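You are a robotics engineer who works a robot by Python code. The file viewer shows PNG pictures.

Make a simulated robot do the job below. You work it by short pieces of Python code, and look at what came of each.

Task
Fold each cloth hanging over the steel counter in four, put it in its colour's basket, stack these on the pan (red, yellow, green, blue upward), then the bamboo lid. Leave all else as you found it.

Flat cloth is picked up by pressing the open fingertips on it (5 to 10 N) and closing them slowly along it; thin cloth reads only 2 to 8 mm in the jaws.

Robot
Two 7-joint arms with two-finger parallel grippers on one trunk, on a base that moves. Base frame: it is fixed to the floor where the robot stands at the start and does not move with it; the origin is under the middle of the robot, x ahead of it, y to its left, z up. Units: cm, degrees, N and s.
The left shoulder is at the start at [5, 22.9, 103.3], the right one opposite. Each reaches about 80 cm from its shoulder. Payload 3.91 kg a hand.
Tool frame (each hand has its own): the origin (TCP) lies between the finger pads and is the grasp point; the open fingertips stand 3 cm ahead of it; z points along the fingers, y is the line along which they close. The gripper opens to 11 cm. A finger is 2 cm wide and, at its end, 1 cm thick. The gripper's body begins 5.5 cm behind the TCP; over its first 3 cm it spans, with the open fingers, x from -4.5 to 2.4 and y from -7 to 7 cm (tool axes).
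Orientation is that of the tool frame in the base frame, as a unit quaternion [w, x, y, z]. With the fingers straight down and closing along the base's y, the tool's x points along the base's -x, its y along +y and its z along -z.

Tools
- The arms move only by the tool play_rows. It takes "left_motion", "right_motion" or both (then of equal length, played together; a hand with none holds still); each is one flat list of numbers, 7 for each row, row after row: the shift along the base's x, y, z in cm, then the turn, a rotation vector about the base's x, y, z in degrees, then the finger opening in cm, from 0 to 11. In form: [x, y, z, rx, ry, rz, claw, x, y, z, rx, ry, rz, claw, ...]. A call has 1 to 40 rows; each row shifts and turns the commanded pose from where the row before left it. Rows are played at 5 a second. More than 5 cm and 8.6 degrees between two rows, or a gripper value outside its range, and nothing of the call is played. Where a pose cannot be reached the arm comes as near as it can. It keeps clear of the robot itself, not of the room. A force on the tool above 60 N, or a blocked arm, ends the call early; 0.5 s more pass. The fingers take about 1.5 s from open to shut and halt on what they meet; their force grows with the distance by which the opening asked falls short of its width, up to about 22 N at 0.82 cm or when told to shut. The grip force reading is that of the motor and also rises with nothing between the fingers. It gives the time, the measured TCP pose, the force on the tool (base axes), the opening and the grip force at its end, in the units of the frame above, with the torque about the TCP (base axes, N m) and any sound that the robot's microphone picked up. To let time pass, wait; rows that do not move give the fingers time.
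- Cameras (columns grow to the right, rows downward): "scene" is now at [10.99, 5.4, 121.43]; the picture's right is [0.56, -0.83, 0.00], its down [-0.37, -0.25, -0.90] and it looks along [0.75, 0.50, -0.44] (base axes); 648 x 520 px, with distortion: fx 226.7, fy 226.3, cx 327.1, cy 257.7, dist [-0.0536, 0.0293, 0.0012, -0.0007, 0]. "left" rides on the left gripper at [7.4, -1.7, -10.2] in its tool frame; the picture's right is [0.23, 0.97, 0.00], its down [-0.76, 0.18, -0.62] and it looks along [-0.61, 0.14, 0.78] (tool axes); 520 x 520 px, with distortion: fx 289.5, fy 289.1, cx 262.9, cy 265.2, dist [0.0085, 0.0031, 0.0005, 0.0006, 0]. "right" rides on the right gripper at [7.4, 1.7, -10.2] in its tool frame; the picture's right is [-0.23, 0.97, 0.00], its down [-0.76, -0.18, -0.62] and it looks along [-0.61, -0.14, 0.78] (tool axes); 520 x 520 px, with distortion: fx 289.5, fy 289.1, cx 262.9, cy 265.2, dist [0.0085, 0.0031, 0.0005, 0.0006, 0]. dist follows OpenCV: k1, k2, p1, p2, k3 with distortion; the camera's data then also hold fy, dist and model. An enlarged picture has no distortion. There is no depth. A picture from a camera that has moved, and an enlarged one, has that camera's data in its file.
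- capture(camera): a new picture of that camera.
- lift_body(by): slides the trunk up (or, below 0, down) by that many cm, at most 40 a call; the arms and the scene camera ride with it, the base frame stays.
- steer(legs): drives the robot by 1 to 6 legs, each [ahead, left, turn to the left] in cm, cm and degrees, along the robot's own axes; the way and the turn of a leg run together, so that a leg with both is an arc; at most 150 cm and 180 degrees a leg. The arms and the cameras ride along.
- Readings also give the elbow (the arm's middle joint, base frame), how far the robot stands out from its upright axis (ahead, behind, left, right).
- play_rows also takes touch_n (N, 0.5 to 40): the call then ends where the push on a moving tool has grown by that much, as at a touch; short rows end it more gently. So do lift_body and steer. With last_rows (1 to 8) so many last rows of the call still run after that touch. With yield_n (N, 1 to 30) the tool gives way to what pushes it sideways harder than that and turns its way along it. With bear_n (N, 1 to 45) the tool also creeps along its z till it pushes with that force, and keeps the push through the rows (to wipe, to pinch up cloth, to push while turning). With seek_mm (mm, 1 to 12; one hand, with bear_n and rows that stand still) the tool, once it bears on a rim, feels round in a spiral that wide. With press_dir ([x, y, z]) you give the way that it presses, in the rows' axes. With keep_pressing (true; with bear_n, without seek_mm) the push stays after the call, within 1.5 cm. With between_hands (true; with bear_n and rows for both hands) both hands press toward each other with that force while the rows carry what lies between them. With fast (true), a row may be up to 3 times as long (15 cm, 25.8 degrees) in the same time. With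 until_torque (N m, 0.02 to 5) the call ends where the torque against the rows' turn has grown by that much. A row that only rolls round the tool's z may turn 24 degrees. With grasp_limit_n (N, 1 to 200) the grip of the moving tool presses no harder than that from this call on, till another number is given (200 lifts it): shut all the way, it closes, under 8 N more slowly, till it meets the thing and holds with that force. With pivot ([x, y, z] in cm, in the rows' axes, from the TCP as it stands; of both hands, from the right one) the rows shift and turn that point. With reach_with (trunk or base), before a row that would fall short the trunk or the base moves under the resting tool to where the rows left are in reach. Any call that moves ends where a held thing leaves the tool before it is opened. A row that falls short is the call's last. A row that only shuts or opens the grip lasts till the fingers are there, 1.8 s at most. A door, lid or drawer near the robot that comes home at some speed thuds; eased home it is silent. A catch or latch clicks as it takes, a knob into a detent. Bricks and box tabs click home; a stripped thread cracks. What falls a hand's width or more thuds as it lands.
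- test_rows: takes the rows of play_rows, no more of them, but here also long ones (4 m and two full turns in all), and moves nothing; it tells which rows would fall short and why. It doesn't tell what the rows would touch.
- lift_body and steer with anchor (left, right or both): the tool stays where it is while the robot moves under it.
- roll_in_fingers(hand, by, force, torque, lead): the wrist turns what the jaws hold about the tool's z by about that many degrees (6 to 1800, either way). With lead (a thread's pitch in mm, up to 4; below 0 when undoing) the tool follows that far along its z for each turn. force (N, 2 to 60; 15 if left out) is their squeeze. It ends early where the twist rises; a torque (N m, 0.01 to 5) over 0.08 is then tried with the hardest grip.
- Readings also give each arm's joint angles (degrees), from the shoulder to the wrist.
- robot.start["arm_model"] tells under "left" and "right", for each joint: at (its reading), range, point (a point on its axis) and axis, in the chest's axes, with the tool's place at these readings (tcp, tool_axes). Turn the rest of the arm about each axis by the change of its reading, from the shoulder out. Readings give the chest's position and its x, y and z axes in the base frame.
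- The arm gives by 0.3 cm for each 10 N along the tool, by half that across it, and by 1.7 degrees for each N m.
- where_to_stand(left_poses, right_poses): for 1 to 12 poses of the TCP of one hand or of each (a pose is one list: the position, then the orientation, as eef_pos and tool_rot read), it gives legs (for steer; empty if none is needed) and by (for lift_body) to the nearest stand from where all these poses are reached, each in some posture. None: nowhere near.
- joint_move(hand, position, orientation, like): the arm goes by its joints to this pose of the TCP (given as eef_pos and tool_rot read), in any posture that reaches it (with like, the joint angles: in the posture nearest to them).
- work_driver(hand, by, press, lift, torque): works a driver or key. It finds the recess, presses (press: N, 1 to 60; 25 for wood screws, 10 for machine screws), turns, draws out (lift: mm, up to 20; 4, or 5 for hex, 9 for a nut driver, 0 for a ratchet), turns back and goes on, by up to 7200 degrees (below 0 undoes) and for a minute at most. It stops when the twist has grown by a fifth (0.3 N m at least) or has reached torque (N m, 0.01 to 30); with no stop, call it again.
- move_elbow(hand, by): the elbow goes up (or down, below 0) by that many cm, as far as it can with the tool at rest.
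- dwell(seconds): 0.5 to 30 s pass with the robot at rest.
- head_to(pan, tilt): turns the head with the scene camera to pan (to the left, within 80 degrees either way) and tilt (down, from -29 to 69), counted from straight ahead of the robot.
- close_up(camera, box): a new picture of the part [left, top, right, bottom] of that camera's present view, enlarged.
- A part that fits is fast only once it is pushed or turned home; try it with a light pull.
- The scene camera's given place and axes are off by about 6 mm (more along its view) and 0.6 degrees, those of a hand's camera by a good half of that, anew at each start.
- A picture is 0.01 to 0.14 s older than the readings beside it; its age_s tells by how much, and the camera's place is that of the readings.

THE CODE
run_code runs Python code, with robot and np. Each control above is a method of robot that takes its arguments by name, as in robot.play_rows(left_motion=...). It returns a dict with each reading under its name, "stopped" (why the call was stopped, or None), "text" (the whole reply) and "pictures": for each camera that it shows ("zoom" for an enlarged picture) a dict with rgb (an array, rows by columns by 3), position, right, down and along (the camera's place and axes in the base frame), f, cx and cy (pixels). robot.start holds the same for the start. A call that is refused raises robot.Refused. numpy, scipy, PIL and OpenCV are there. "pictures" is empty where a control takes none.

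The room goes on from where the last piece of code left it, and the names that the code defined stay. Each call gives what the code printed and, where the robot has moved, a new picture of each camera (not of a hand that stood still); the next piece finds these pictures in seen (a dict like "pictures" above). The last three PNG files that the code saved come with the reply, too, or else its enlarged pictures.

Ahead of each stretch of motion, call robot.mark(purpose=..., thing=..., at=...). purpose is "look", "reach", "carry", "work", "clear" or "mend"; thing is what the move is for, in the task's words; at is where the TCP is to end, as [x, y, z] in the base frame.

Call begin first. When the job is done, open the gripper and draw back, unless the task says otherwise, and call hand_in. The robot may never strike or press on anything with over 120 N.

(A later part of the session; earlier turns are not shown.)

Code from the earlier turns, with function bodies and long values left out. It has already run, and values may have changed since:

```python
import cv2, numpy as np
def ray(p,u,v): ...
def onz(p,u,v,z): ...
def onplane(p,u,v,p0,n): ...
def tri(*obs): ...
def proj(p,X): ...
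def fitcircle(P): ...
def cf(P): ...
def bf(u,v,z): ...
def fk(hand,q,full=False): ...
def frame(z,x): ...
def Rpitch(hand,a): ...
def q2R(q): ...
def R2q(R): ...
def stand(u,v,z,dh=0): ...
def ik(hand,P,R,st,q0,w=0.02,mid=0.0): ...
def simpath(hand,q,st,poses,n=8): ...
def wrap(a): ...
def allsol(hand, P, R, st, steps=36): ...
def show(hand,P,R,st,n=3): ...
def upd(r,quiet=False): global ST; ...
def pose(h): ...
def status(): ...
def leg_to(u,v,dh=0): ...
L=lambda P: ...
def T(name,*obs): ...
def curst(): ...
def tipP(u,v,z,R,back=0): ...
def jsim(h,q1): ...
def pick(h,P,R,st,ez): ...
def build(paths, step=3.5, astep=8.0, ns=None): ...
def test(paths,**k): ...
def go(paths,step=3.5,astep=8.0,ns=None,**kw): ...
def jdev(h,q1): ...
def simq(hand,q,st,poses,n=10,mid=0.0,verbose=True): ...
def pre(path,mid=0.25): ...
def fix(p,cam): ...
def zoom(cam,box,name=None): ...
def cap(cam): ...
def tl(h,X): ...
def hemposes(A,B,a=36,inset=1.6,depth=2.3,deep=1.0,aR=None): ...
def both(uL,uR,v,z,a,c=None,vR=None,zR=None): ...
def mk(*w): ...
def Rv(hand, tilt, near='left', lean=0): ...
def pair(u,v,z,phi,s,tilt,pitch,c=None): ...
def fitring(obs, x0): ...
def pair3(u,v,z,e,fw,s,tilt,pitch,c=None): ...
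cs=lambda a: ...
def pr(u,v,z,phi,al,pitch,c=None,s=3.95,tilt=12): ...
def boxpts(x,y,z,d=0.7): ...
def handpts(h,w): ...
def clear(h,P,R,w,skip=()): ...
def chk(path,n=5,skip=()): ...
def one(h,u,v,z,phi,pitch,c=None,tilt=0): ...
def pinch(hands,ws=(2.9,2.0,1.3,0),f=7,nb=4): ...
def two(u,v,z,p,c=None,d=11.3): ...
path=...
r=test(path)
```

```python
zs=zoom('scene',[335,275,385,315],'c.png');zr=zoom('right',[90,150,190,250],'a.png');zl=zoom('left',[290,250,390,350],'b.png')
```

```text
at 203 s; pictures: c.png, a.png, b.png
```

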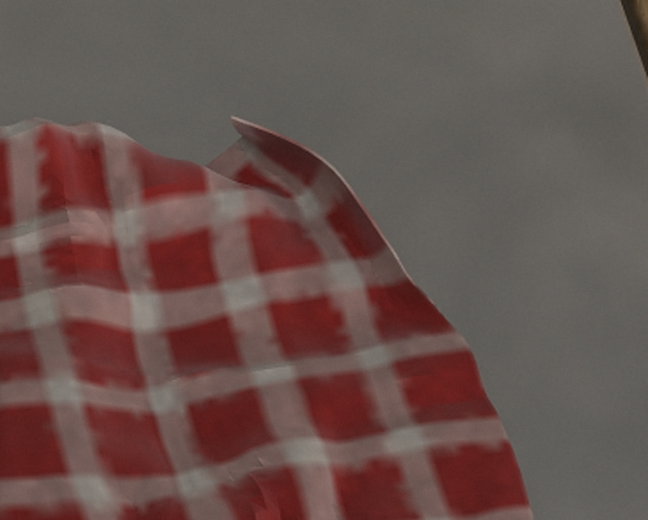

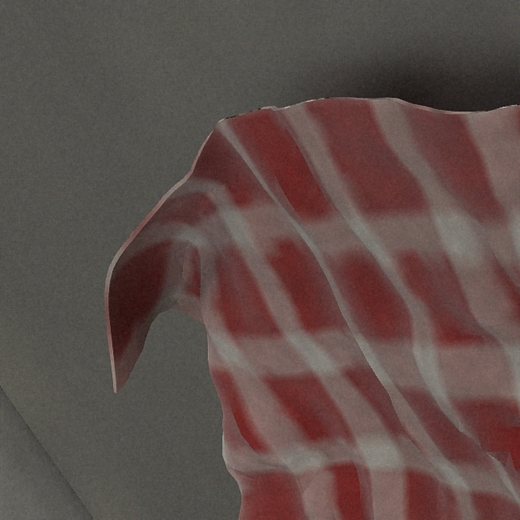

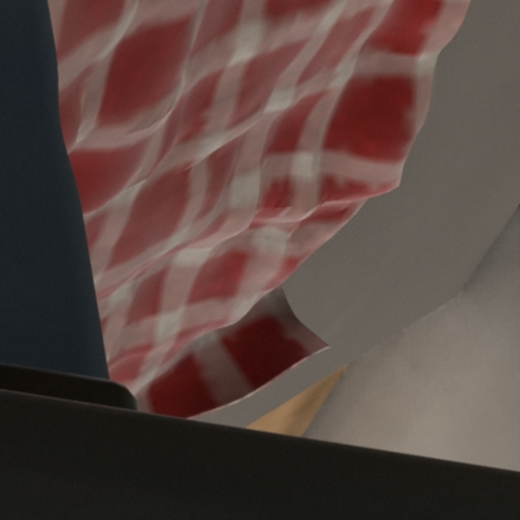

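```python
Bt=T('B tip',(zs,232,117),(zr,115,391),(zl,330,347))
T('side 2cm',(zs,322,160),(zr,112,268));T('side base',(zs,407,277),(zr,222,122));T('hem',(zs,243,137),(zl,288,305))
print(cf(onz(zs,205,165,80.5)),cf(onz(zs,130,140,80.5)))
zA2=zoom('scene',[275,275,325,315],'c.png');zl2=zoom('left',[360,120,450,210],'a.png')
```

```text
B tip [92.81 24.65 82.93] [0.33, 0.4, 0.27]
side 2cm [95.09 23.39 82.41] [0.23, 0.23]
side base [96.94 21.47 80.21] [0.15, 0.15]
hem [93.32 25.46 80.98] [0.21, 0.21]
[92.47 24.84 80.5 ] [90.74 25.75 80.5 ]
at 203 s; pictures: c.png, a.png
```

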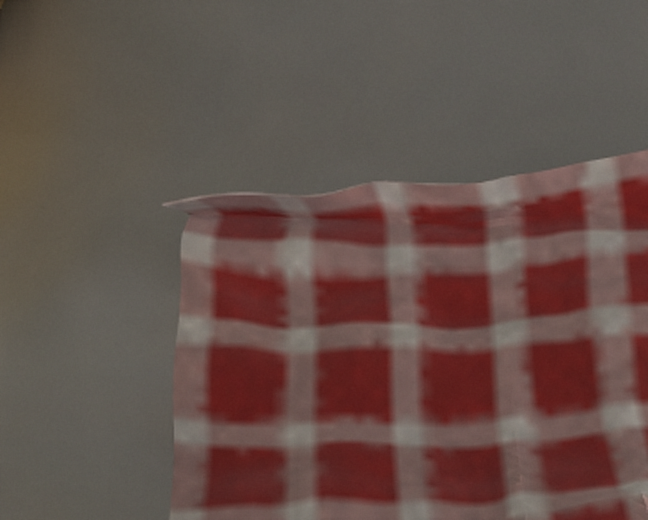

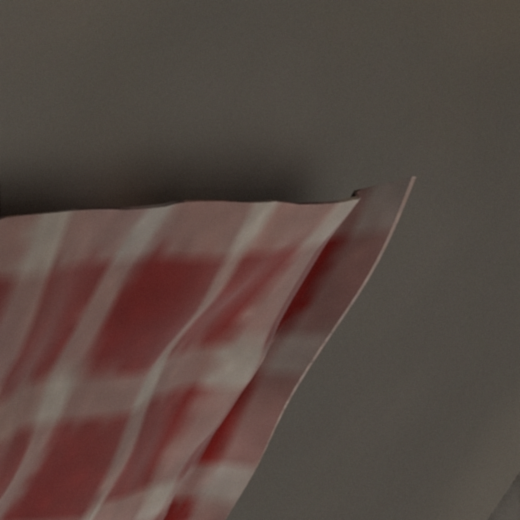

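```python
A=T('A',(zA2,163,204),(zl2,415,178));print(cf(onz(zA2,190,213,80.4)),cf(onz(zA2,300,213,80.4)),cf(onz(zA2,500,180,80.4)))
path={'left':[(None,None,2.0),one('left',76,2.3,83.5,0,-55,2.6),one('left',75.5,10,88,0,-72,3.6),one('left',74.8,23.0,85,0,-92,3.6)],
      'right':[(None,None,2.0),one('right',96.3,2.3,83.5,0,-55,2.6),one('right',95.5,10,88.5,-12,-72,3.6),one('right',94.0,24.2,85.3,-35,-90,4.0)]}
pre(path);chk(path);r=test(path)
if 'short' not in r['text']:
    go(path,step=[1,1.3,3,3],ns=[2,0,0,0]);status()
    zl=zoom('left',[160,110,370,320],'a.png');zr=zoom('right',[160,110,370,320],'b.png');zs=zoom('scene',[270,265,400,369],'c.png')
```

```text
A [72.7  24.6  80.85] [0.01, 0.01]
[73.3  24.65 80.4 ] [75.94 24.48 80.4 ] [80.77 25.2  80.4 ]
  left [  80.   17. -124.  122.   25.  -85.   34.] 0.0 elbow [ 50.97   1.34 112.9 ] min z 112.9
  left [  78.   18. -121.  127.   28.  -89.   33.] 0.0 elbow [ 50.28   0.99 112.22] min z 112.2
  left [  87.   26. -107.  113.   61.  -75.    4.] 0.0 elbow [ 46.75   0.6  117.31] min z 112.9
  left [ 80.  10. -98.  56.  89. -78. -44.] 0.0 elbow [ 54.94   2.29 113.94] min z 113.9
  right [ 50.  48. -97. 131.   7. -83.   4.] 0.0 elbow [125.83 -10.87 104.9 ] min z 104.9
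  right [ 49.  49. -95. 136.  10. -87.   3.] 0.0 elbow [126.16 -11.25 104.96] min z 104.9
  right [ 62.  40. -79. 119.  50. -93.  -3.] 0.0 elbow [122.79  -5.56 108.3 ] min z 105.3
  right [ 69.  18. -74.  62.  68. -88. -14.] 0.0 elbow [112.16   0.29 109.02] min z 108.3
left [((1.0, 'top'), (7.8, 'red')), ((1.2, 'top'), (8.3, 'red')), ((3.1, 'top'), (10.1, 'red')), ((4.9, 'top'), (8.7, 'yellow'))]
right [((0.9, 'top'), (8.8, 'top')), ((1.2, 'top'), (9.5, 'top')), ((3.2, 'top'), (11.7, 'top')), ((5.3, 'top'), (13.8, 'top'))]
10 rows: every row is in reach
t 207.4 robot [ 81.25 -33.13 119.4 ] hd 0.1
left tcp [74.77 23.12 88.02] tip [74.77 23.01 85.02] w 3.6 gf 0.1 F [-0.6, -0.4, 0.2] q [84.9, 9.0, -107.4, 55.8, 97.7, -73.6, -44.2] el [ 55.44   2.6  116.  ]
right tcp [94.   24.24 88.44] tip [93.99 24.24 85.44] w 3.96 gf 0.1 F [-0.4, 0.0, 0.0] q [68.8, 18.2, -73.4, 61.0, 68.1, -88.4, -14.8] el [112.04   0.3  109.01]
at 207 s; pictures: scene, right, left, a.png, b.png, c.png
```

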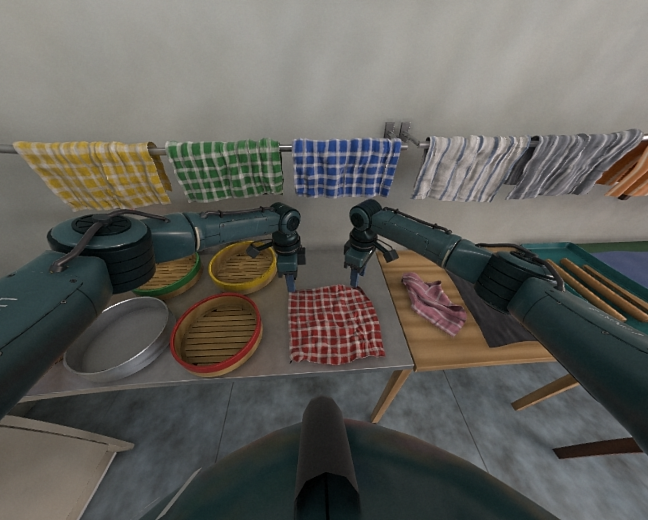

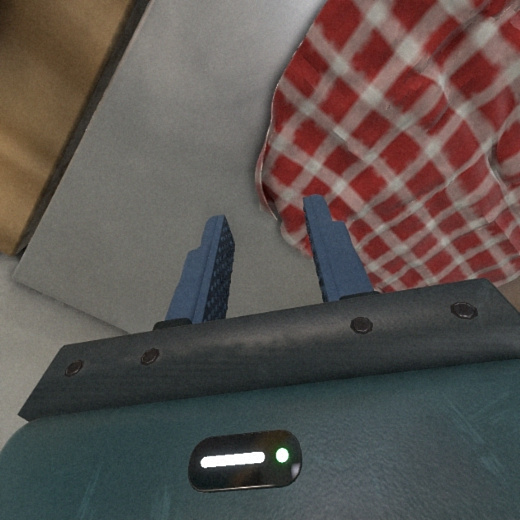

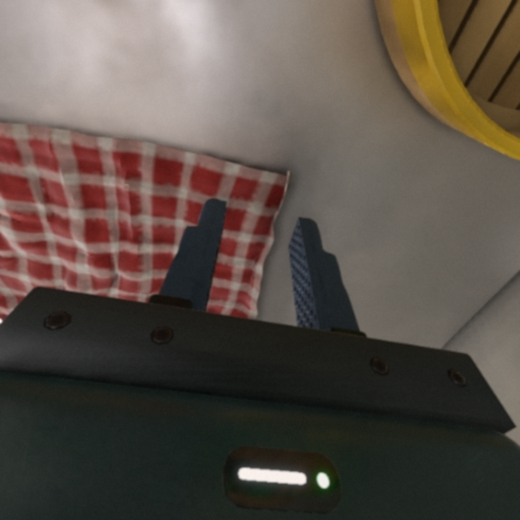

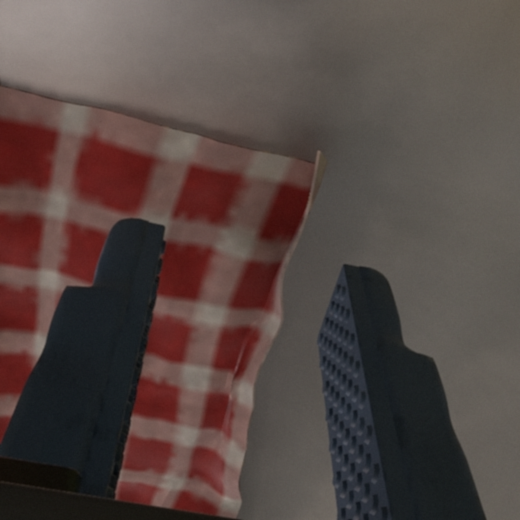

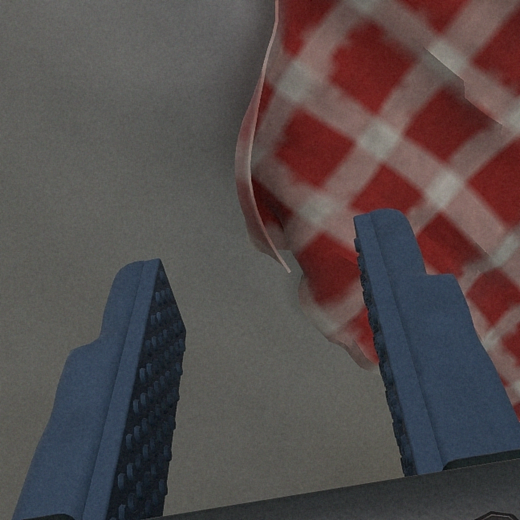

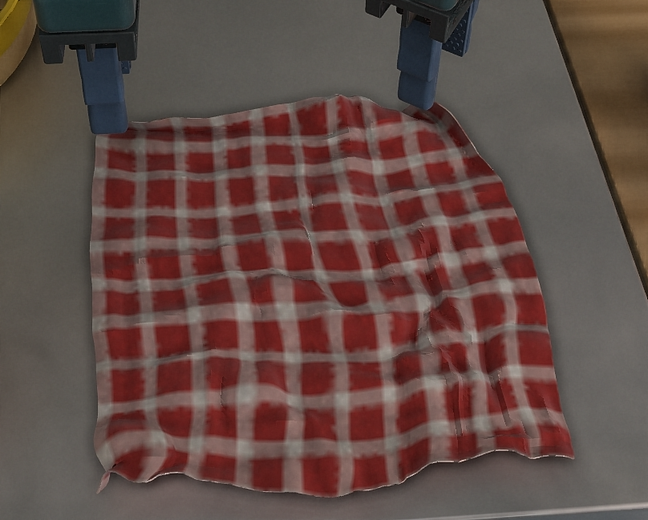

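```python
print('near corners',cf(onz(zs,102,478,80.4)),cf(onz(zs,574,459,80.4)),'mid',cf(onz(zs,330,496,80.4)),'A',cf(onz(zl,315,165,80.4)))
robot.mark(purpose='work',thing='red cloth',at=L(one('right',96,6,82.2,0,-50)[0]))
go({'left':[one('left',74.8,23.7,80.7,0,-93,3.4),(None,None,None)],'right':[one('right',93.9,24.3,81.0,-35,-90,3.8),(None,None,0)]},step=1.6,ns=[0,3])
pinch(['left'],ws=(2.4,1.4,0),f=5,nb=3);status()
zl=zoom('left',[160,110,370,320],'a.png');zr=zoom('right',[160,110,370,320],'b.png')
```

```text
near corners [74.7  2.8 80.4] [97.77  2.23 80.4 ] mid [85.65  1.24 80.4 ] A [73.51 24.36 80.4 ]
t 217.1 robot [ 81.25 -33.13 119.41] hd 0.1
left tcp [74.8  23.87 83.04] tip [74.8  23.75 80.04] w 0.17 gf 21.8 F [0.3, 0.7, 6.6] q [78.3, 4.6, -107.0, 45.0, 96.0, -70.9, -48.9] el [ 57.85   2.24 112.51]
right tcp [93.94 24.35 83.92] tip [93.94 24.35 80.92] w 0.18 gf 21.3 F [-0.1, 0.2, 0.0] q [65.3, 15.8, -74.3, 55.5, 65.8, -83.4, -16.7] el [110.77  -0.03 107.2 ]
at 217 s; pictures: scene, right, left, a.png, b.png
```

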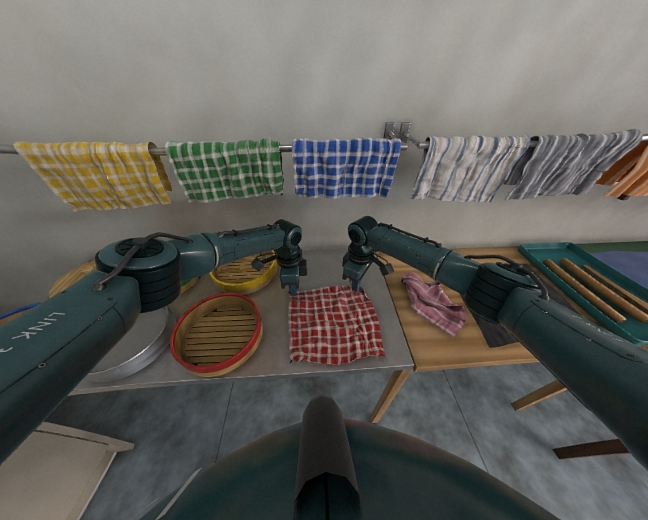

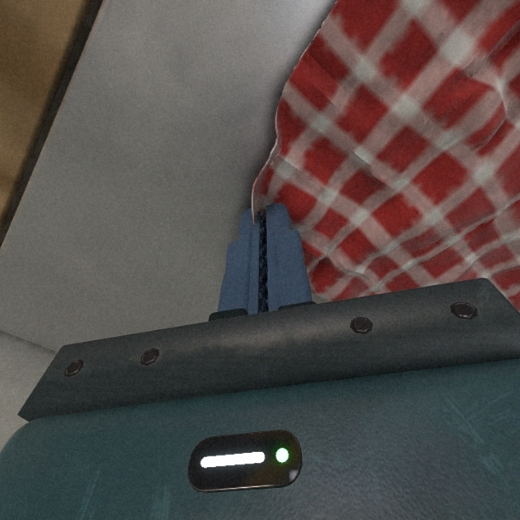

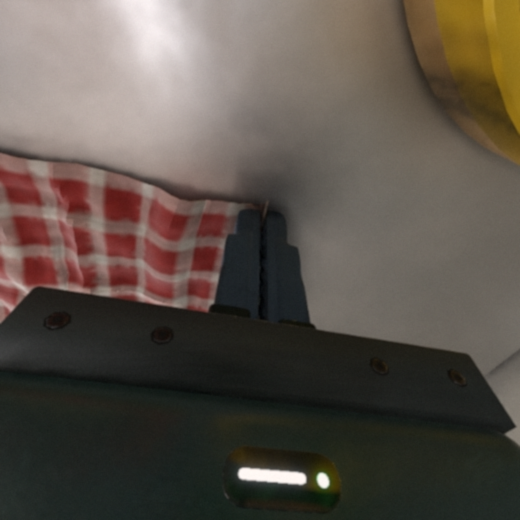

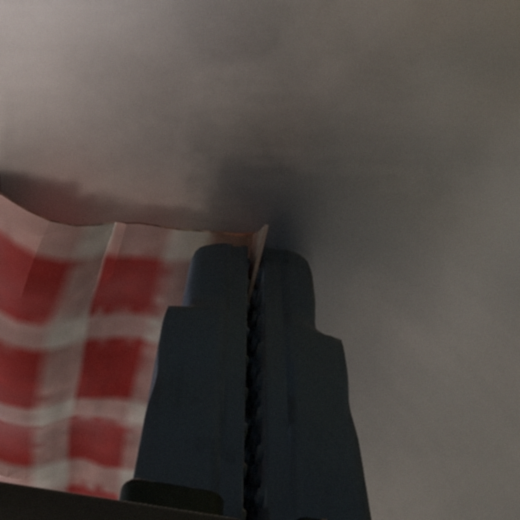

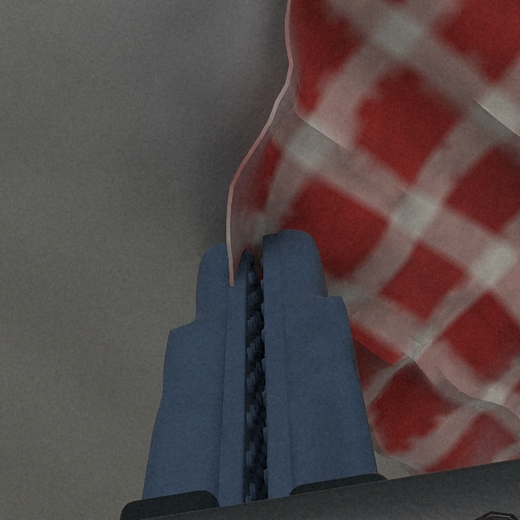

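```python
path={'left':[one('left',75.1,20,86.5,0,-80),one('left',75.6,14,88.3,0,-65),one('left',75.9,8.5,86.5,0,-55),one('left',76.0,5.0,82.3,0,-50)],
      'right':[one('right',94.8,20.8,87,-20,-80,None,8),one('right',95.6,14,88.8,-6,-65,None,18),one('right',96,8.2,86.7,0,-55,None,22),one('right',96.1,4.4,82.5,0,-50,None,22)]}
pre(path);chk(path);r=test(path)
if 'short' not in r['text']:
    go(path,step=1.6,astep=6);status()
    zl=zoom('left',[150,120,370,340],'a.png');zr=zoom('right',[140,110,360,330],'b.png');zs=zoom('scene',[275,295,395,391],'c.png')
```

```text
left [  88.   18. -108.   82.   81.  -67.  -23.] 0.0 elbow [ 50.46   1.82 117.67] min z 113.2
  left [  89.   24. -110.  109.   56.  -71.    5.] 0.0 elbow [ 47.51   0.89 118.25] min z 117.9
  left [  83.   23. -114.  122.   35.  -82.   22.] 0.0 elbow [ 48.12   0.79 114.9 ] min z 114.9
  left [  73.   20. -120.  123.   20.  -89.   29.] 0.0 elbow [ 49.53   0.08 110.01] min z 110.0
  right [ 66.  33. -75.  89.  62. -80. -16.] 0.0 elbow [119.49  -3.05 108.72] min z 107.3
  right [ 58.  52. -76. 119.  50. -64. -20.] 0.0 elbow [127.63 -10.24 109.05] min z 108.7
  right [ 46.  63. -78. 130.  30. -49. -17.] 0.0 elbow [131.   -16.15 108.76] min z 108.7
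  right [ 32.  64. -79. 132.   5. -46.  -7.] 0.0 elbow [131.21 -19.3  106.52] min z 106.5
left [((1.3, 'top'), (6.0, 'yellow')), ((6.6, 'top'), (9.8, 'red')), ((5.8, 'top'), (9.4, 'red')), ((1.6, 'top'), (7.8, 'red'))]
right [((2.1, 'top'), (10.3, 'top')), ((6.9, 'top'), (12.4, 'top')), ((5.7, 'top'), (9.5, 'top')), ((1.5, 'top'), (7.6, 'top'))]
11 rows: every row is in reach
t 221.3 robot [ 81.25 -33.13 119.4 ] hd 0.1
left tcp [75.94  3.05 84.33] tip [75.95  4.95 82.01] w 0.17 gf 22.0 F [-0.2, -0.1, 0.5] q [81.0, 15.3, -127.2, 122.5, 24.0, -85.0, 37.4] el [ 51.78   1.69 113.4 ]
right tcp [97.14  2.69 84.58] tip [96.02  4.48 82.45] w 0.18 gf 22.5 F [-0.2, 0.1, 0.0] q [32.9, 63.6, -79.6, 131.5, 5.3, -46.1, -7.2] el [131.16 -19.1  106.5 ]
at 221 s; pictures: scene, right, left, a.png, b.png, c.png
```

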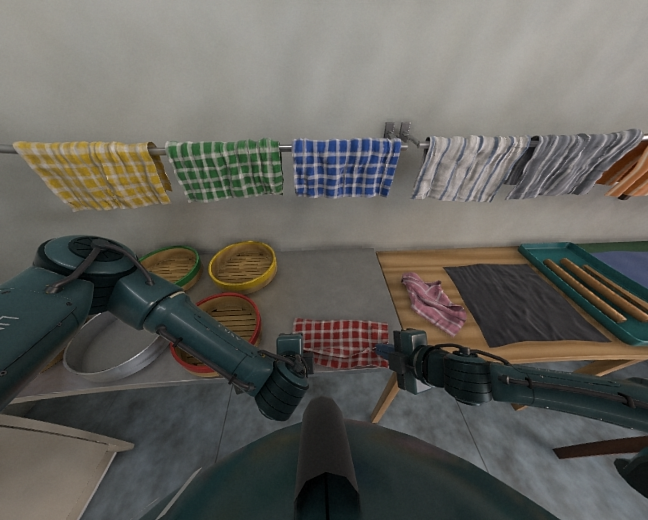

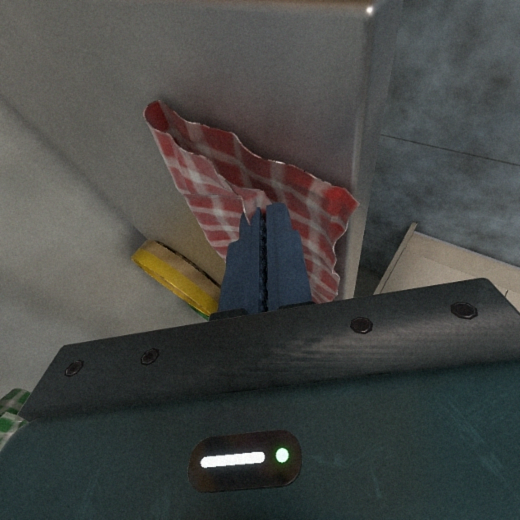

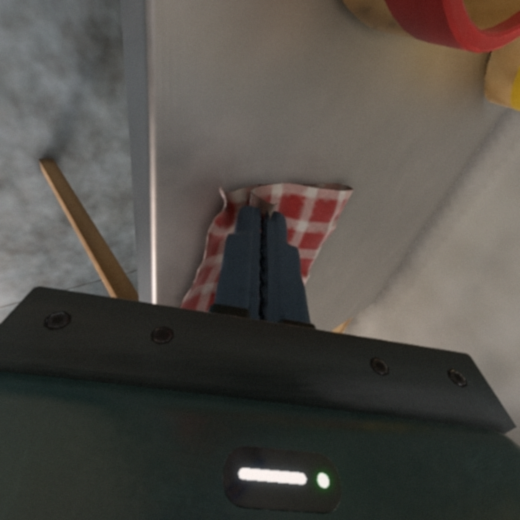

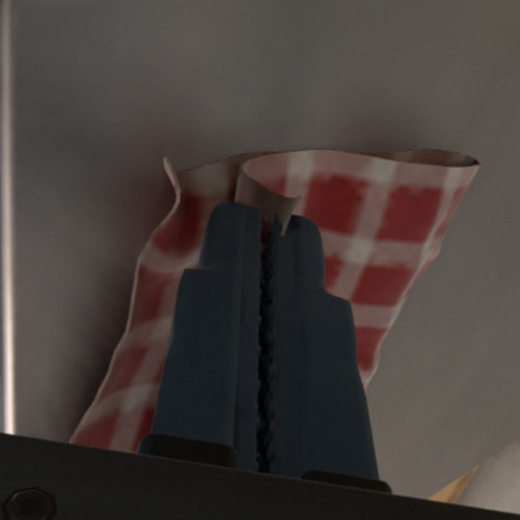

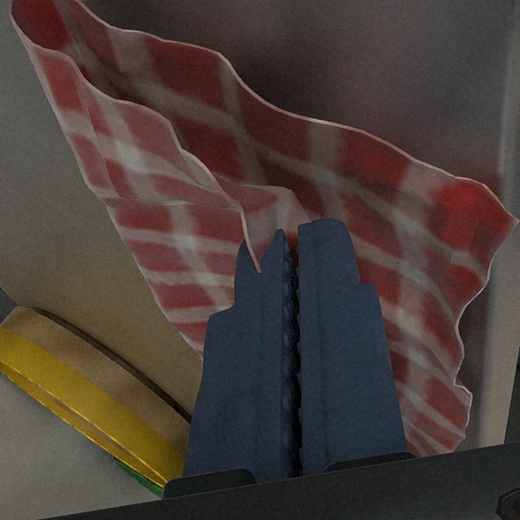

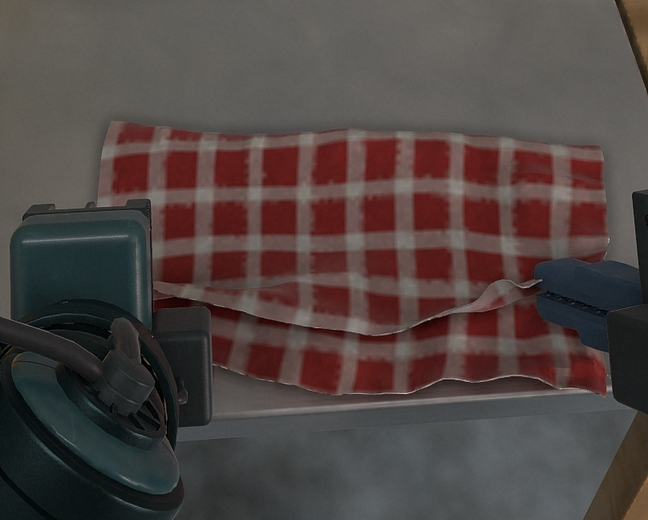

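```python
print('crease',[cf(onz(zs,u,v,80.8)) for u,v in[(112,122),(350,130),(603,147)]])
print('bottom hem',[cf(onz(zs,u,v,80.3)) for u,v in[(215,367),(350,394),(500,378),(605,397)]],cf(onz(zl,168,160,80.5)),cf(onz(zr,517,225,80.4)))
print('top hem',[cf(onz(zs,u,v,81.5)) for u,v in[(160,293),(370,335),(500,302)]])
```

```text
crease [array([75.5 , 14.64, 80.8 ]), array([87.84, 13.36, 80.8 ]), array([100.68,  11.53,  80.8 ])]
bottom hem [array([80.55,  1.94, 80.3 ]), array([86.46,  0.39, 80.3 ]), array([93.19,  0.64, 80.3 ]), array([97.64, -0.46, 80.3 ])] [74.38  3.32 80.5 ] [97.19  0.54 80.4 ]
top hem [array([78.14,  4.93, 81.5 ]), array([87.52,  2.39, 81.5 ]), array([93.62,  3.51, 81.5 ])]
at 221 s; pictures: none, as the robot has not moved
```

```python
path={'left':[one('left',75.8,4.3,81.9,0,-50),(None,None,1.6),one('left',75.6,0.8,82.4,0,-50,1.8),one('left',74,0.5,87,0,-62,3.2)],
      'right':[one('right',96.2,2.3,82.1,0,-50,None,22),(None,None,1.6),one('right',97.6,-1.2,82.7,0,-50,1.8,22),one('right',101,0,88,0,-62,3.2,12)]}
pre(path);r=test(path)
robot.mark(purpose='clear',thing='red cloth',at=L(path['right'][-1][0]))
go(path,step=[1,1,1.3,2.2],ns=[3,3,0,0]);status()
zs=zoom('scene',[275,295,405,399],'c.png')
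```

```text
left [  78.   17. -125.  123.   21.  -88.   35.] 0.0 elbow [ 51.01   1.08 111.78] min z 111.8
  left [  76.   19. -122.  122.   21.  -87.   32.] 0.0 elbow [ 50.1    0.63 111.04] min z 111.0
  left [  71.   18. -122.  128.   17.  -96.   34.] 0.0 elbow [ 50.3   -0.11 108.67] min z 108.7
  left [  78.   27. -111.  135.   38.  -91.   25.] 0.0 elbow [ 46.21  -0.33 112.84] min z 109.1
  right [ 29.  65. -79. 134.   0. -46.  -5.] 0.0 elbow [131.56 -20.36 106.53] min z 106.5
  right [ 32.  63. -78. 131.   6. -46.  -8.] 0.0 elbow [131.15 -19.26 106.35] min z 106.3
  right [ 22.  71. -79. 139.  -7. -46.  -1.] 0.0 elbow [132.89 -22.82 108.33] min z 106.5
  right [ 41.  72. -74. 143.  33. -63. -15.] 1.32 elbow [133.23 -20.05 111.2 ] min z 108.7
6 rows: right hand would fall short: row 6 (row 6: joint 4 at its end (1 is at the shoulder); short by 3.2 cm and 7.0 degrees; the last pose is in reach with the trunk moved by 5.0 cm; with reach_with the robot looks for a place from which the rows are in reach)
t 224.8 robot [ 81.25 -33.13 119.44] hd 0.1
left tcp [74.41 -0.92 88.48] tip [74.4   0.62 85.91] w 2.87 gf 0.0 F [-0.3, -0.4, 0.1] q [85.4, 20.2, -121.8, 133.6, 35.8, -86.7, 34.6] el [ 49.27   1.36 116.02]
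right tcp [100.31  -2.06  87.78] tip [99.45 -0.46 85.39] w 2.84 gf 0.1 F [-0.4, 0.1, 0.1] q [32.1, 72.9, -77.8, 143.6, 12.9, -54.8, -7.9] el [133.37 -21.62 110.32]
at 225 s; pictures: scene, right, left, c.png
```

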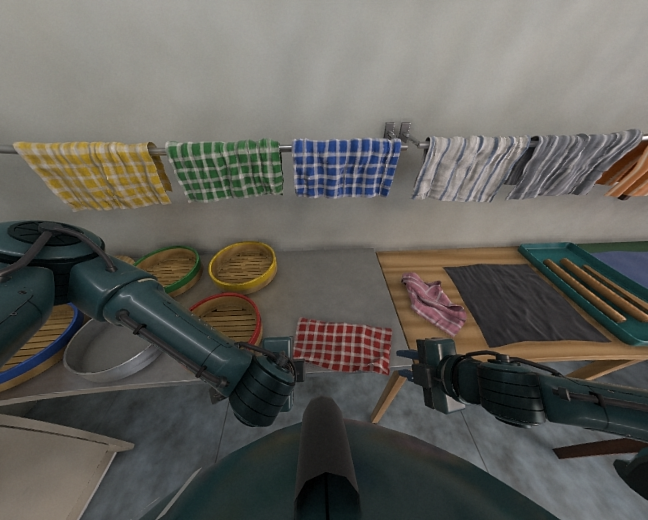

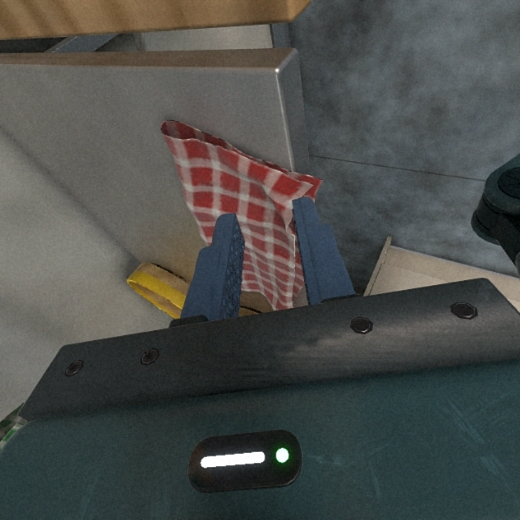

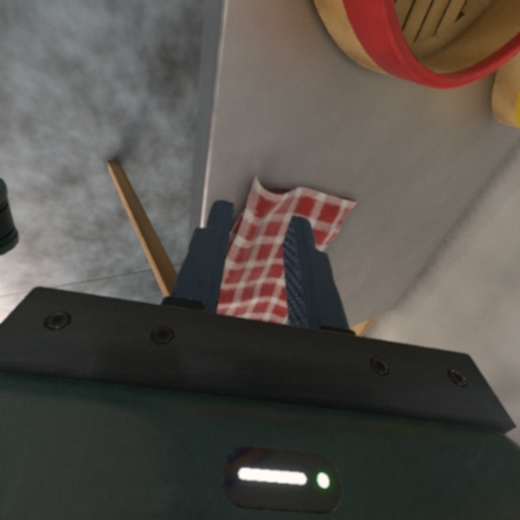

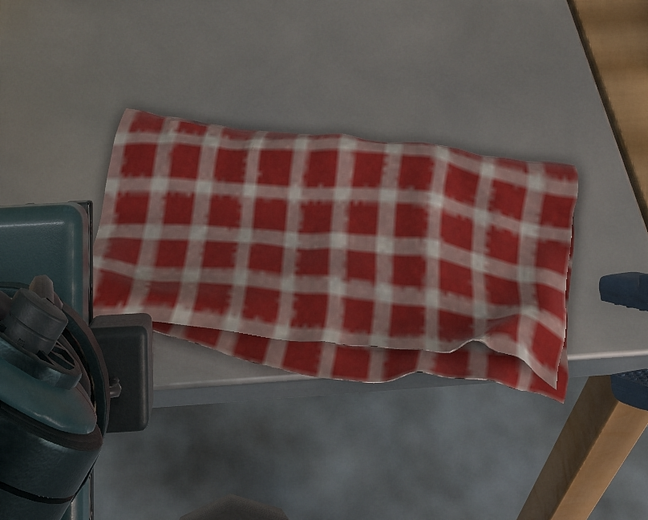

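```python
Lc=cap('left');Rc=cap('right')
print('crease L',cf(onz(zs,126,108,80.6)),cf(onz(Lc,356,202,80.6)),'mid L',cf(onz(zs,108,190,80.6)),cf(onz(Lc,305,188,80.6)),'hem L',cf(onz(Lc,256,182,80.8)))
print('crease R',cf(onz(zs,577,166,81.)),cf(onz(Rc,163,128,80.8)),'hem R',cf(onz(zs,563,402,80.2)),cf(onz(Rc,322,181,80.2)),'top',cf(onz(zs,556,388,80.8)))
zl=zoom('left',[220,150,380,310],'a.png')
for st in (curst(),stand(86,-33,112),stand(88,-31,110)):
    print(cf(st[0]))
    for nm,w in(('pinch',pair(76.3,8.7,80.4,82,3.9,10,-94)),('end',pair(97,5.5,81.5,82,3.9,10,-80))):
        for h,x in zip(('left','right'),w):
            o=[y for y in allsol(h,x[0],x[1],st,72) if y[1][5]<0];print(nm,h,(round(max(y[0] for y in o)),np.round(max(o,key=lambda y:y[0])[1])) if o else None)
```

```text
crease L [76.73 15.   80.6 ] [76.74 15.22 80.6 ] mid L [75.89  9.94 80.6 ] [75.11  8.21 80.6 ] hem L [74.43  3.41 80.8 ]
crease R [101.27   9.49  81.  ] [100.64  10.77  80.8 ] hem R [97.49 -2.04 80.2 ] [98.   -1.07 80.2 ] top [97.16 -1.63 80.8 ]
[ 81.44 -32.99 119.44]
pinch left (32, array([ 54.,  30., -84., 112.,  48., -83.,  73.]))
pinch right (20, array([  68.,   -3.,  -89.,   57.,   78.,  -87., -111.]))
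end left (6, array([ 56., -17., -90.,  74.,  45., -99.,  81.]))
end right (46, array([  72.,   44.,  -96.,   96.,   89.,  -69., -122.]))
[ 86. -33. 112.]
pinch left (21, array([ 52.,  38., -70., 123.,  55., -94.,  68.]))
pinch right (13, array([  78.,  -10.,  -92.,   53.,   89.,  -90., -108.]))
end left (14, array([ 75.,  -9., -94.,  92.,  66., -99.,  92.]))
end right (43, array([  85.,   39., -100.,  100.,   97.,  -72., -114.]))
[ 88. -31. 110.]
pinch left (15, array([ 48.,  41., -62., 129.,  56., -99.,  67.]))
pinch right (12, array([  80.,  -11.,  -90.,   56.,   89.,  -92., -104.]))
end left (17, array([ 82.,  -6., -97., 100.,  73., -97.,  98.]))
end right (39, array([  91.,   37., -104.,  105.,  100.,  -70., -109.]))
at 225 s; pictures: a.png
```

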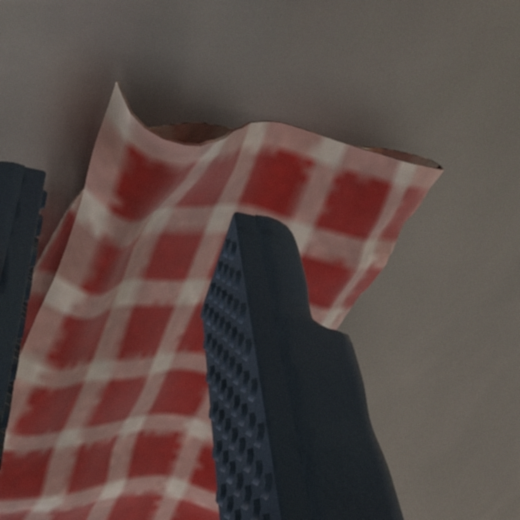

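```python
for s,t in((4.3,8),(4.2,10),(4.0,12)):
    path=mk(pair(85,4,88,22,10.5,6,-72,3.5),pair(80,7.5,86.5,52,7,8,-86,4),pair(77.15,9.0,83.2,79.5,s,t,-95,4.2))
    r=test({h:path[h]+[x] for h,x in zip(('left','right'),pair(77.15,9.0,80.4,79.5,s,t,-95,4.2))})
    if 'short' not in r['text']: break
print(s,t);pre(path);chk(path)
if 'short' not in r['text']:
    robot.mark(purpose='reach',thing='red cloth',at=L(path['right'][-1][0]))
    go(path,step=3,astep=7);status()
```

```text
14 rows: every row is in reach
4.3 8
  left [  84.   24. -109.  131.   54.  -86.   43.] 0.0 elbow [ 47.44   0.69 115.67] min z 115.7
  left [  78.   28. -101.  121.   63.  -81.   58.] 0.0 elbow [ 45.36  -0.65 113.17] min z 113.2
  left [ 70.  30. -97. 113.  61. -75.  77.] 0.0 elbow [ 44.58  -2.02 109.89] min z 109.9
  right [ 58.  50. -75. 123.  58. -75. -42.] 0.0 elbow [126.92  -9.59 108.55] min z 108.5
  right [ 68.  21. -80.  87.  77. -85. -78.] 0.0 elbow [113.59  -0.27 108.71] min z 108.1
  right [  71.    0.  -89.   62.   79.  -89. -107.] 0.0 elbow [102.2    1.44 109.48] min z 108.8
left [((7.1, 'top'), (13.0, 'red')), ((6.2, 'top'), (10.0, 'red')), ((2.8, 'top'), (5.9, 'red'))]
right [((4.7, 'top'), (12.9, 'top')), ((6.2, 'top'), (13.7, 'top')), ((2.8, 'top'), (6.5, 'red'))]
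t 228.1 robot [ 81.25 -33.13 119.35] hd 0.1
left tcp [75.99  4.41 86.19] tip [76.3   4.78 83.23] w 4.1 gf 0.0 F [-0.3, -0.9, 0.1] q [70.6, 30.1, -96.8, 113.5, 60.8, -75.5, 77.4] el [ 44.59  -1.96 109.89]
right tcp [77.73 13.67 86.2 ] tip [77.92 13.21 83.24] w 4.28 gf 0.0 F [-0.2, 0.0, 0.2] q [70.1, -0.1, -86.6, 62.0, 76.9, -90.8, -106.7] el [102.14   1.23 108.9 ]
at 228 s; pictures: scene, right, left
```

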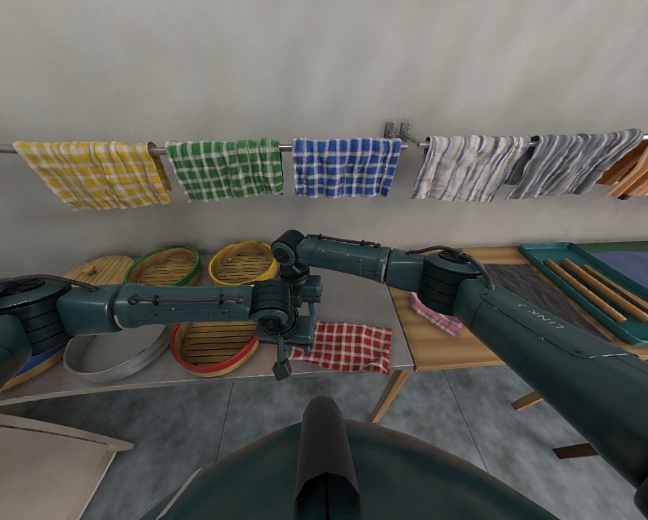

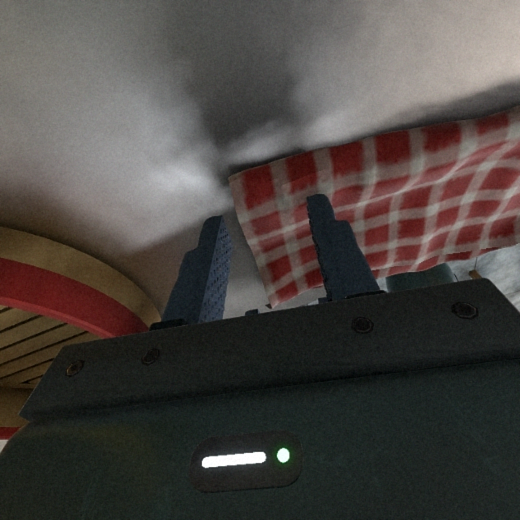

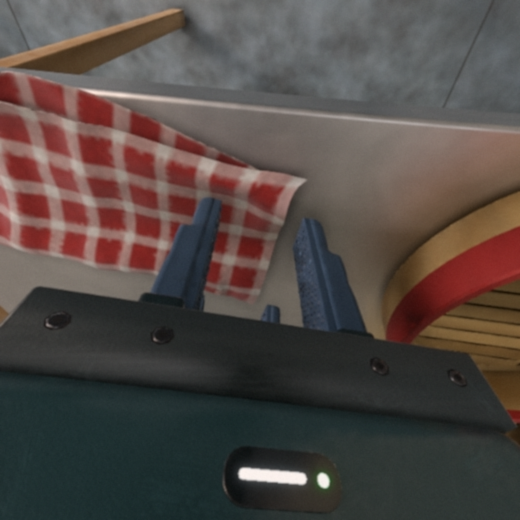

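```python
Lc=cap('left');Rc=cap('right')
print('L',[cf(onz(Lc,u,v,z)) for u,v,z in[(306,180,81.2),(290,200,80.6),(278,240,80.6),(258,300,80.6),(225,158,80.3),(160,122,80.3)]])
print('R',[cf(onz(Rc,u,v,z)) for u,v,z in[(229,178,80.6),(238,212,80.6),(255,255,80.6),(272,307,81.2)]])
T('A',(Lc,306,180),(Rc,272,307));T('crease',(Lc,258,300),(Rc,229,178))
```

```text
L [array([74.21,  2.87, 81.2 ]), array([74.85,  4.52, 80.6 ]), array([75.25,  7.58, 80.6 ]), array([76.25, 14.08, 80.6 ]), array([78.61,  2.57, 80.3 ]), array([81.86,  1.05, 80.3 ])]
R [array([76.82, 15.06, 80.6 ]), array([76.24, 12.85, 80.6 ]), array([75.64,  9.11, 80.6 ]), array([74.59,  3.67, 81.2 ])]
A [74.29  3.08 80.76] [0.12, 0.12]
crease [76.48 14.78 80.  ] [0.2, 0.2]
at 228 s; pictures: none, as the robot has not moved
```

```python
robot.mark(purpose='work',thing='red cloth',at=L(pair(97,5.5,81.5,82,4.2,8,-80)[1][0]))
go(mk(pair(77.15,9.15,81.0,79.5,4.2,8,-95,4.2)),ns=[2])
go({'left':[(None,None,None)],'right':[(None,None,None)]},ns=[5],bear_n=7);status()
z0=zoom('left',[170,120,370,320],'c.png')
pinch(['left','right'],ws=(3.0,2.1,1.3,0),f=7,nb=0);status()
zl=zoom('left',[170,120,370,320],'a.png');zr=zoom('right',[170,120,370,320],'b.png')
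```

```text
t 230.1 robot [ 81.25 -33.13 119.33] hd 0.1
left tcp [76.19  4.67 83.35] tip [76.5   5.04 80.39] w 4.1 gf 0.2 F [-2.3, 0.2, 8.0] q [68.5, 28.8, -99.2, 109.7, 58.4, -72.3, 76.1] el [ 45.2   -2.05 108.7 ]
right tcp [77.74 13.64 83.6 ] tip [77.9  13.2  80.64] w 4.21 gf 0.1 F [-0.3, -2.3, 8.2] q [67.7, -0.9, -87.6, 59.1, 75.3, -87.9, -108.3] el [101.64   0.75 107.7 ]
t 236.7 robot [ 81.25 -33.13 119.32] hd 0.1
left tcp [76.26  4.74 83.24] tip [76.6   5.11 80.28] w 0.84 gf 10.5 F [-0.6, 0.7, 9.2] q [68.1, 29.0, -98.9, 109.6, 58.2, -71.6, 75.9] el [ 45.14  -2.23 108.61]
right tcp [77.64 13.57 83.54] tip [77.82 13.13 80.58] w 0.61 gf 9.8 F [-0.2, 0.4, 6.8] q [67.6, -1.1, -87.6, 59.2, 75.0, -88.0, -108.1] el [101.66   0.75 107.61]
at 237 s; pictures: scene, right, left, c.png, a.png, b.png
```

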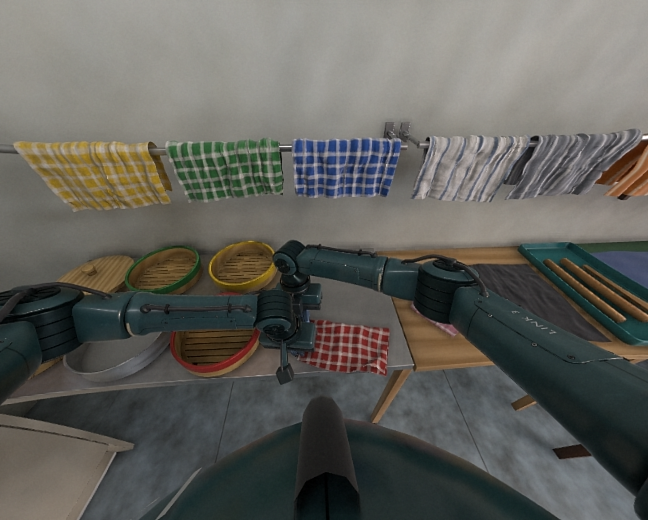

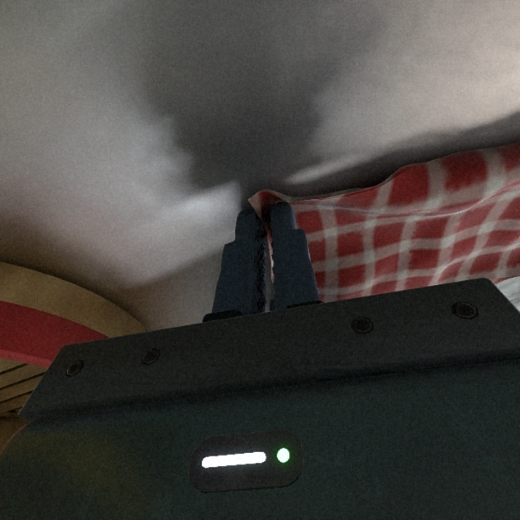

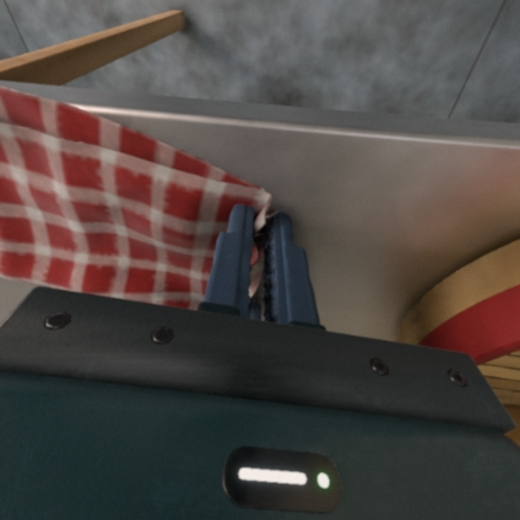

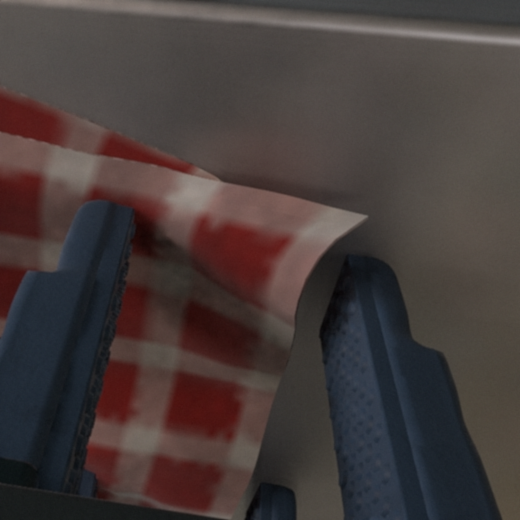

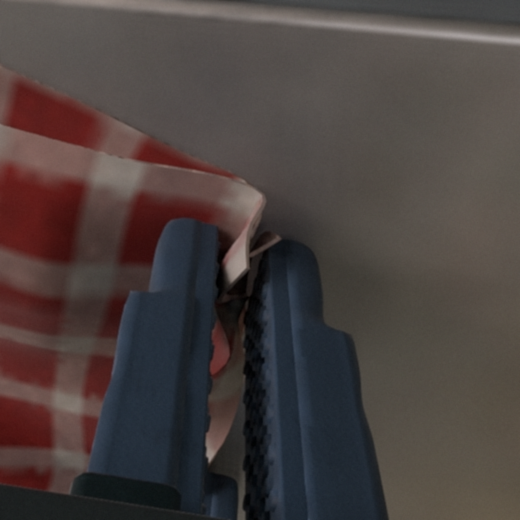

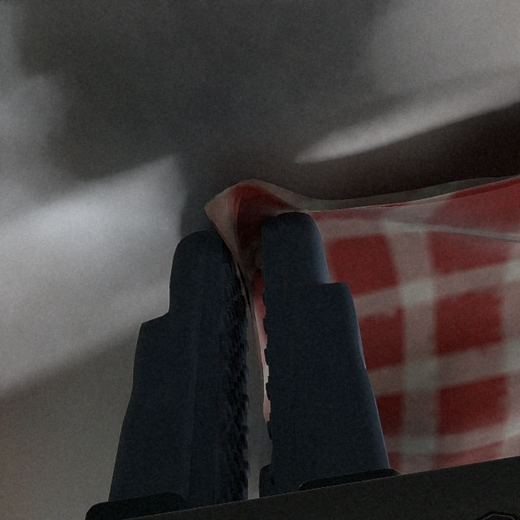

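```python
def strip(s,z,phi,p,c=None,H=np.array([86.8,7.0]),t=np.array([0.976,-0.218]),sp=4.05,tl_=8):
    q=H+s*t;return pair(q[0],q[1],z,phi,sp,tl_,p,c)
go(mk(strip(-8.3,84.5,79,-95)),step=1.4);status()
zl=zoom('left',[100,100,380,380],'a.png');zr=zoom('right',[170,80,450,360],'b.png')
```

```text
t 237.9 robot [ 81.25 -33.13 119.31] hd 0.1
left tcp [77.52  4.46 87.14] tip [77.87  4.81 84.18] w 0.83 gf 10.2 F [0.7, -0.3, 0.1] q [71.3, 27.7, -95.7, 112.7, 62.3, -76.6, 77.3] el [ 45.78  -1.28 110.  ]
right tcp [79.48 13.26 87.15] tip [79.65 12.79 84.19] w 0.2 gf 21.7 F [-1.0, 0.3, -0.2] q [70.1, 4.0, -85.1, 67.5, 77.0, -92.4, -105.2] el [104.39   1.33 108.89]
at 238 s; pictures: scene, right, left, a.png, b.png
```

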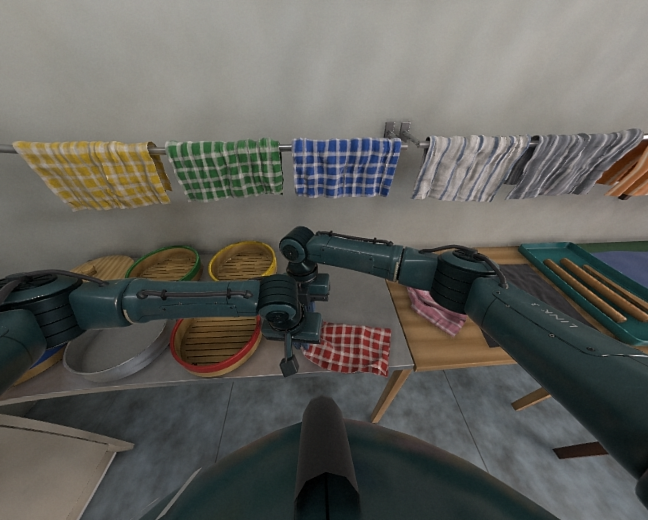

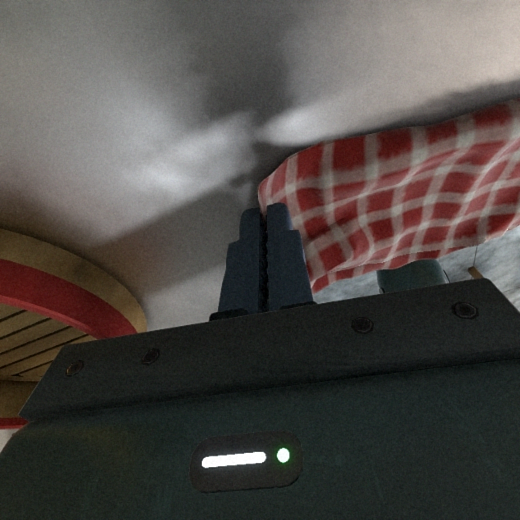

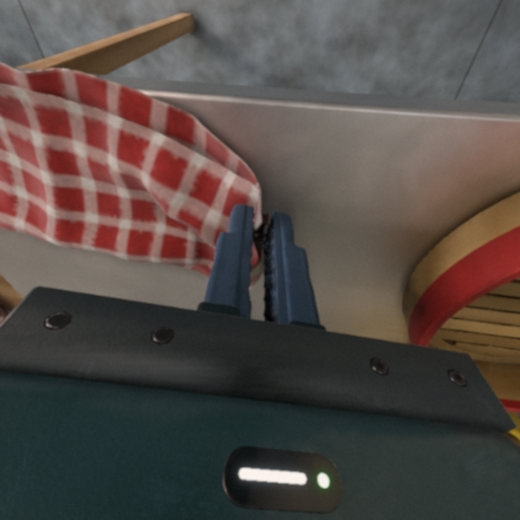

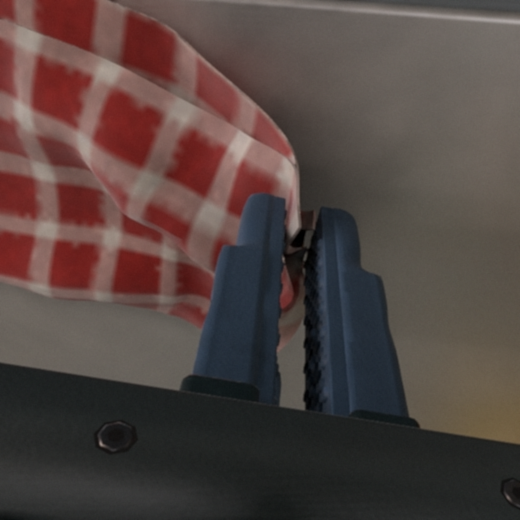

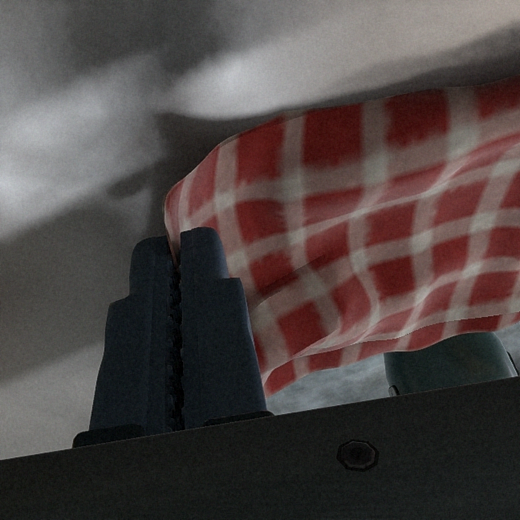

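```python
path=mk(strip(-4.5,88,78,-93),strip(0,89.3,77,-90),strip(4,87.6,76,-85))
pre(path);r=test(path)
go(path,step=1.4);status()
zs=zoom('scene',[290,300,410,396],'c.png')
```

```text
left [ 76.  20. -94. 112.  67. -83.  82.] 0.0 elbow [ 49.82   0.77 111.79] min z 110.2
  left [ 79.   9. -95. 107.  69. -86.  85.] 0.0 elbow [ 55.27   2.16 113.04] min z 111.9
  left [ 79.  -2. -99.  98.  70. -88.  87.] 0.0 elbow [ 61.21   2.23 113.14] min z 113.1
  right [  74.   14.  -85.   81.   82.  -93. -101.] 0.0 elbow [109.56   1.56 111.02] min z 109.1
  right [  76.   24.  -86.   91.   85.  -90. -100.] 0.0 elbow [115.19   0.3  112.2 ] min z 111.1
  right [  73.   35.  -86.   98.   84.  -83. -103.] 0.0 elbow [120.26  -2.35 111.77] min z 111.8
6 rows: every row is in reach
t 240.8 robot [ 81.25 -33.13 119.34] hd 0.1
left tcp [89.87  1.72 90.51] tip [89.71  2.21 87.55] w 0.85 gf 10.7 F [0.0, 0.0, 0.5] q [75.9, -1.3, -96.0, 97.6, 66.7, -91.1, 85.8] el [ 61.12   1.91 111.6 ]
right tcp [92.04 10.43 90.51] tip [91.71 10.09 87.55] w 0.2 gf 21.3 F [-0.3, 0.2, 0.1] q [67.7, 34.0, -79.1, 98.2, 80.4, -88.1, -103.6] el [119.94  -2.89 109.5 ]
at 241 s; pictures: scene, right, left, c.png
```

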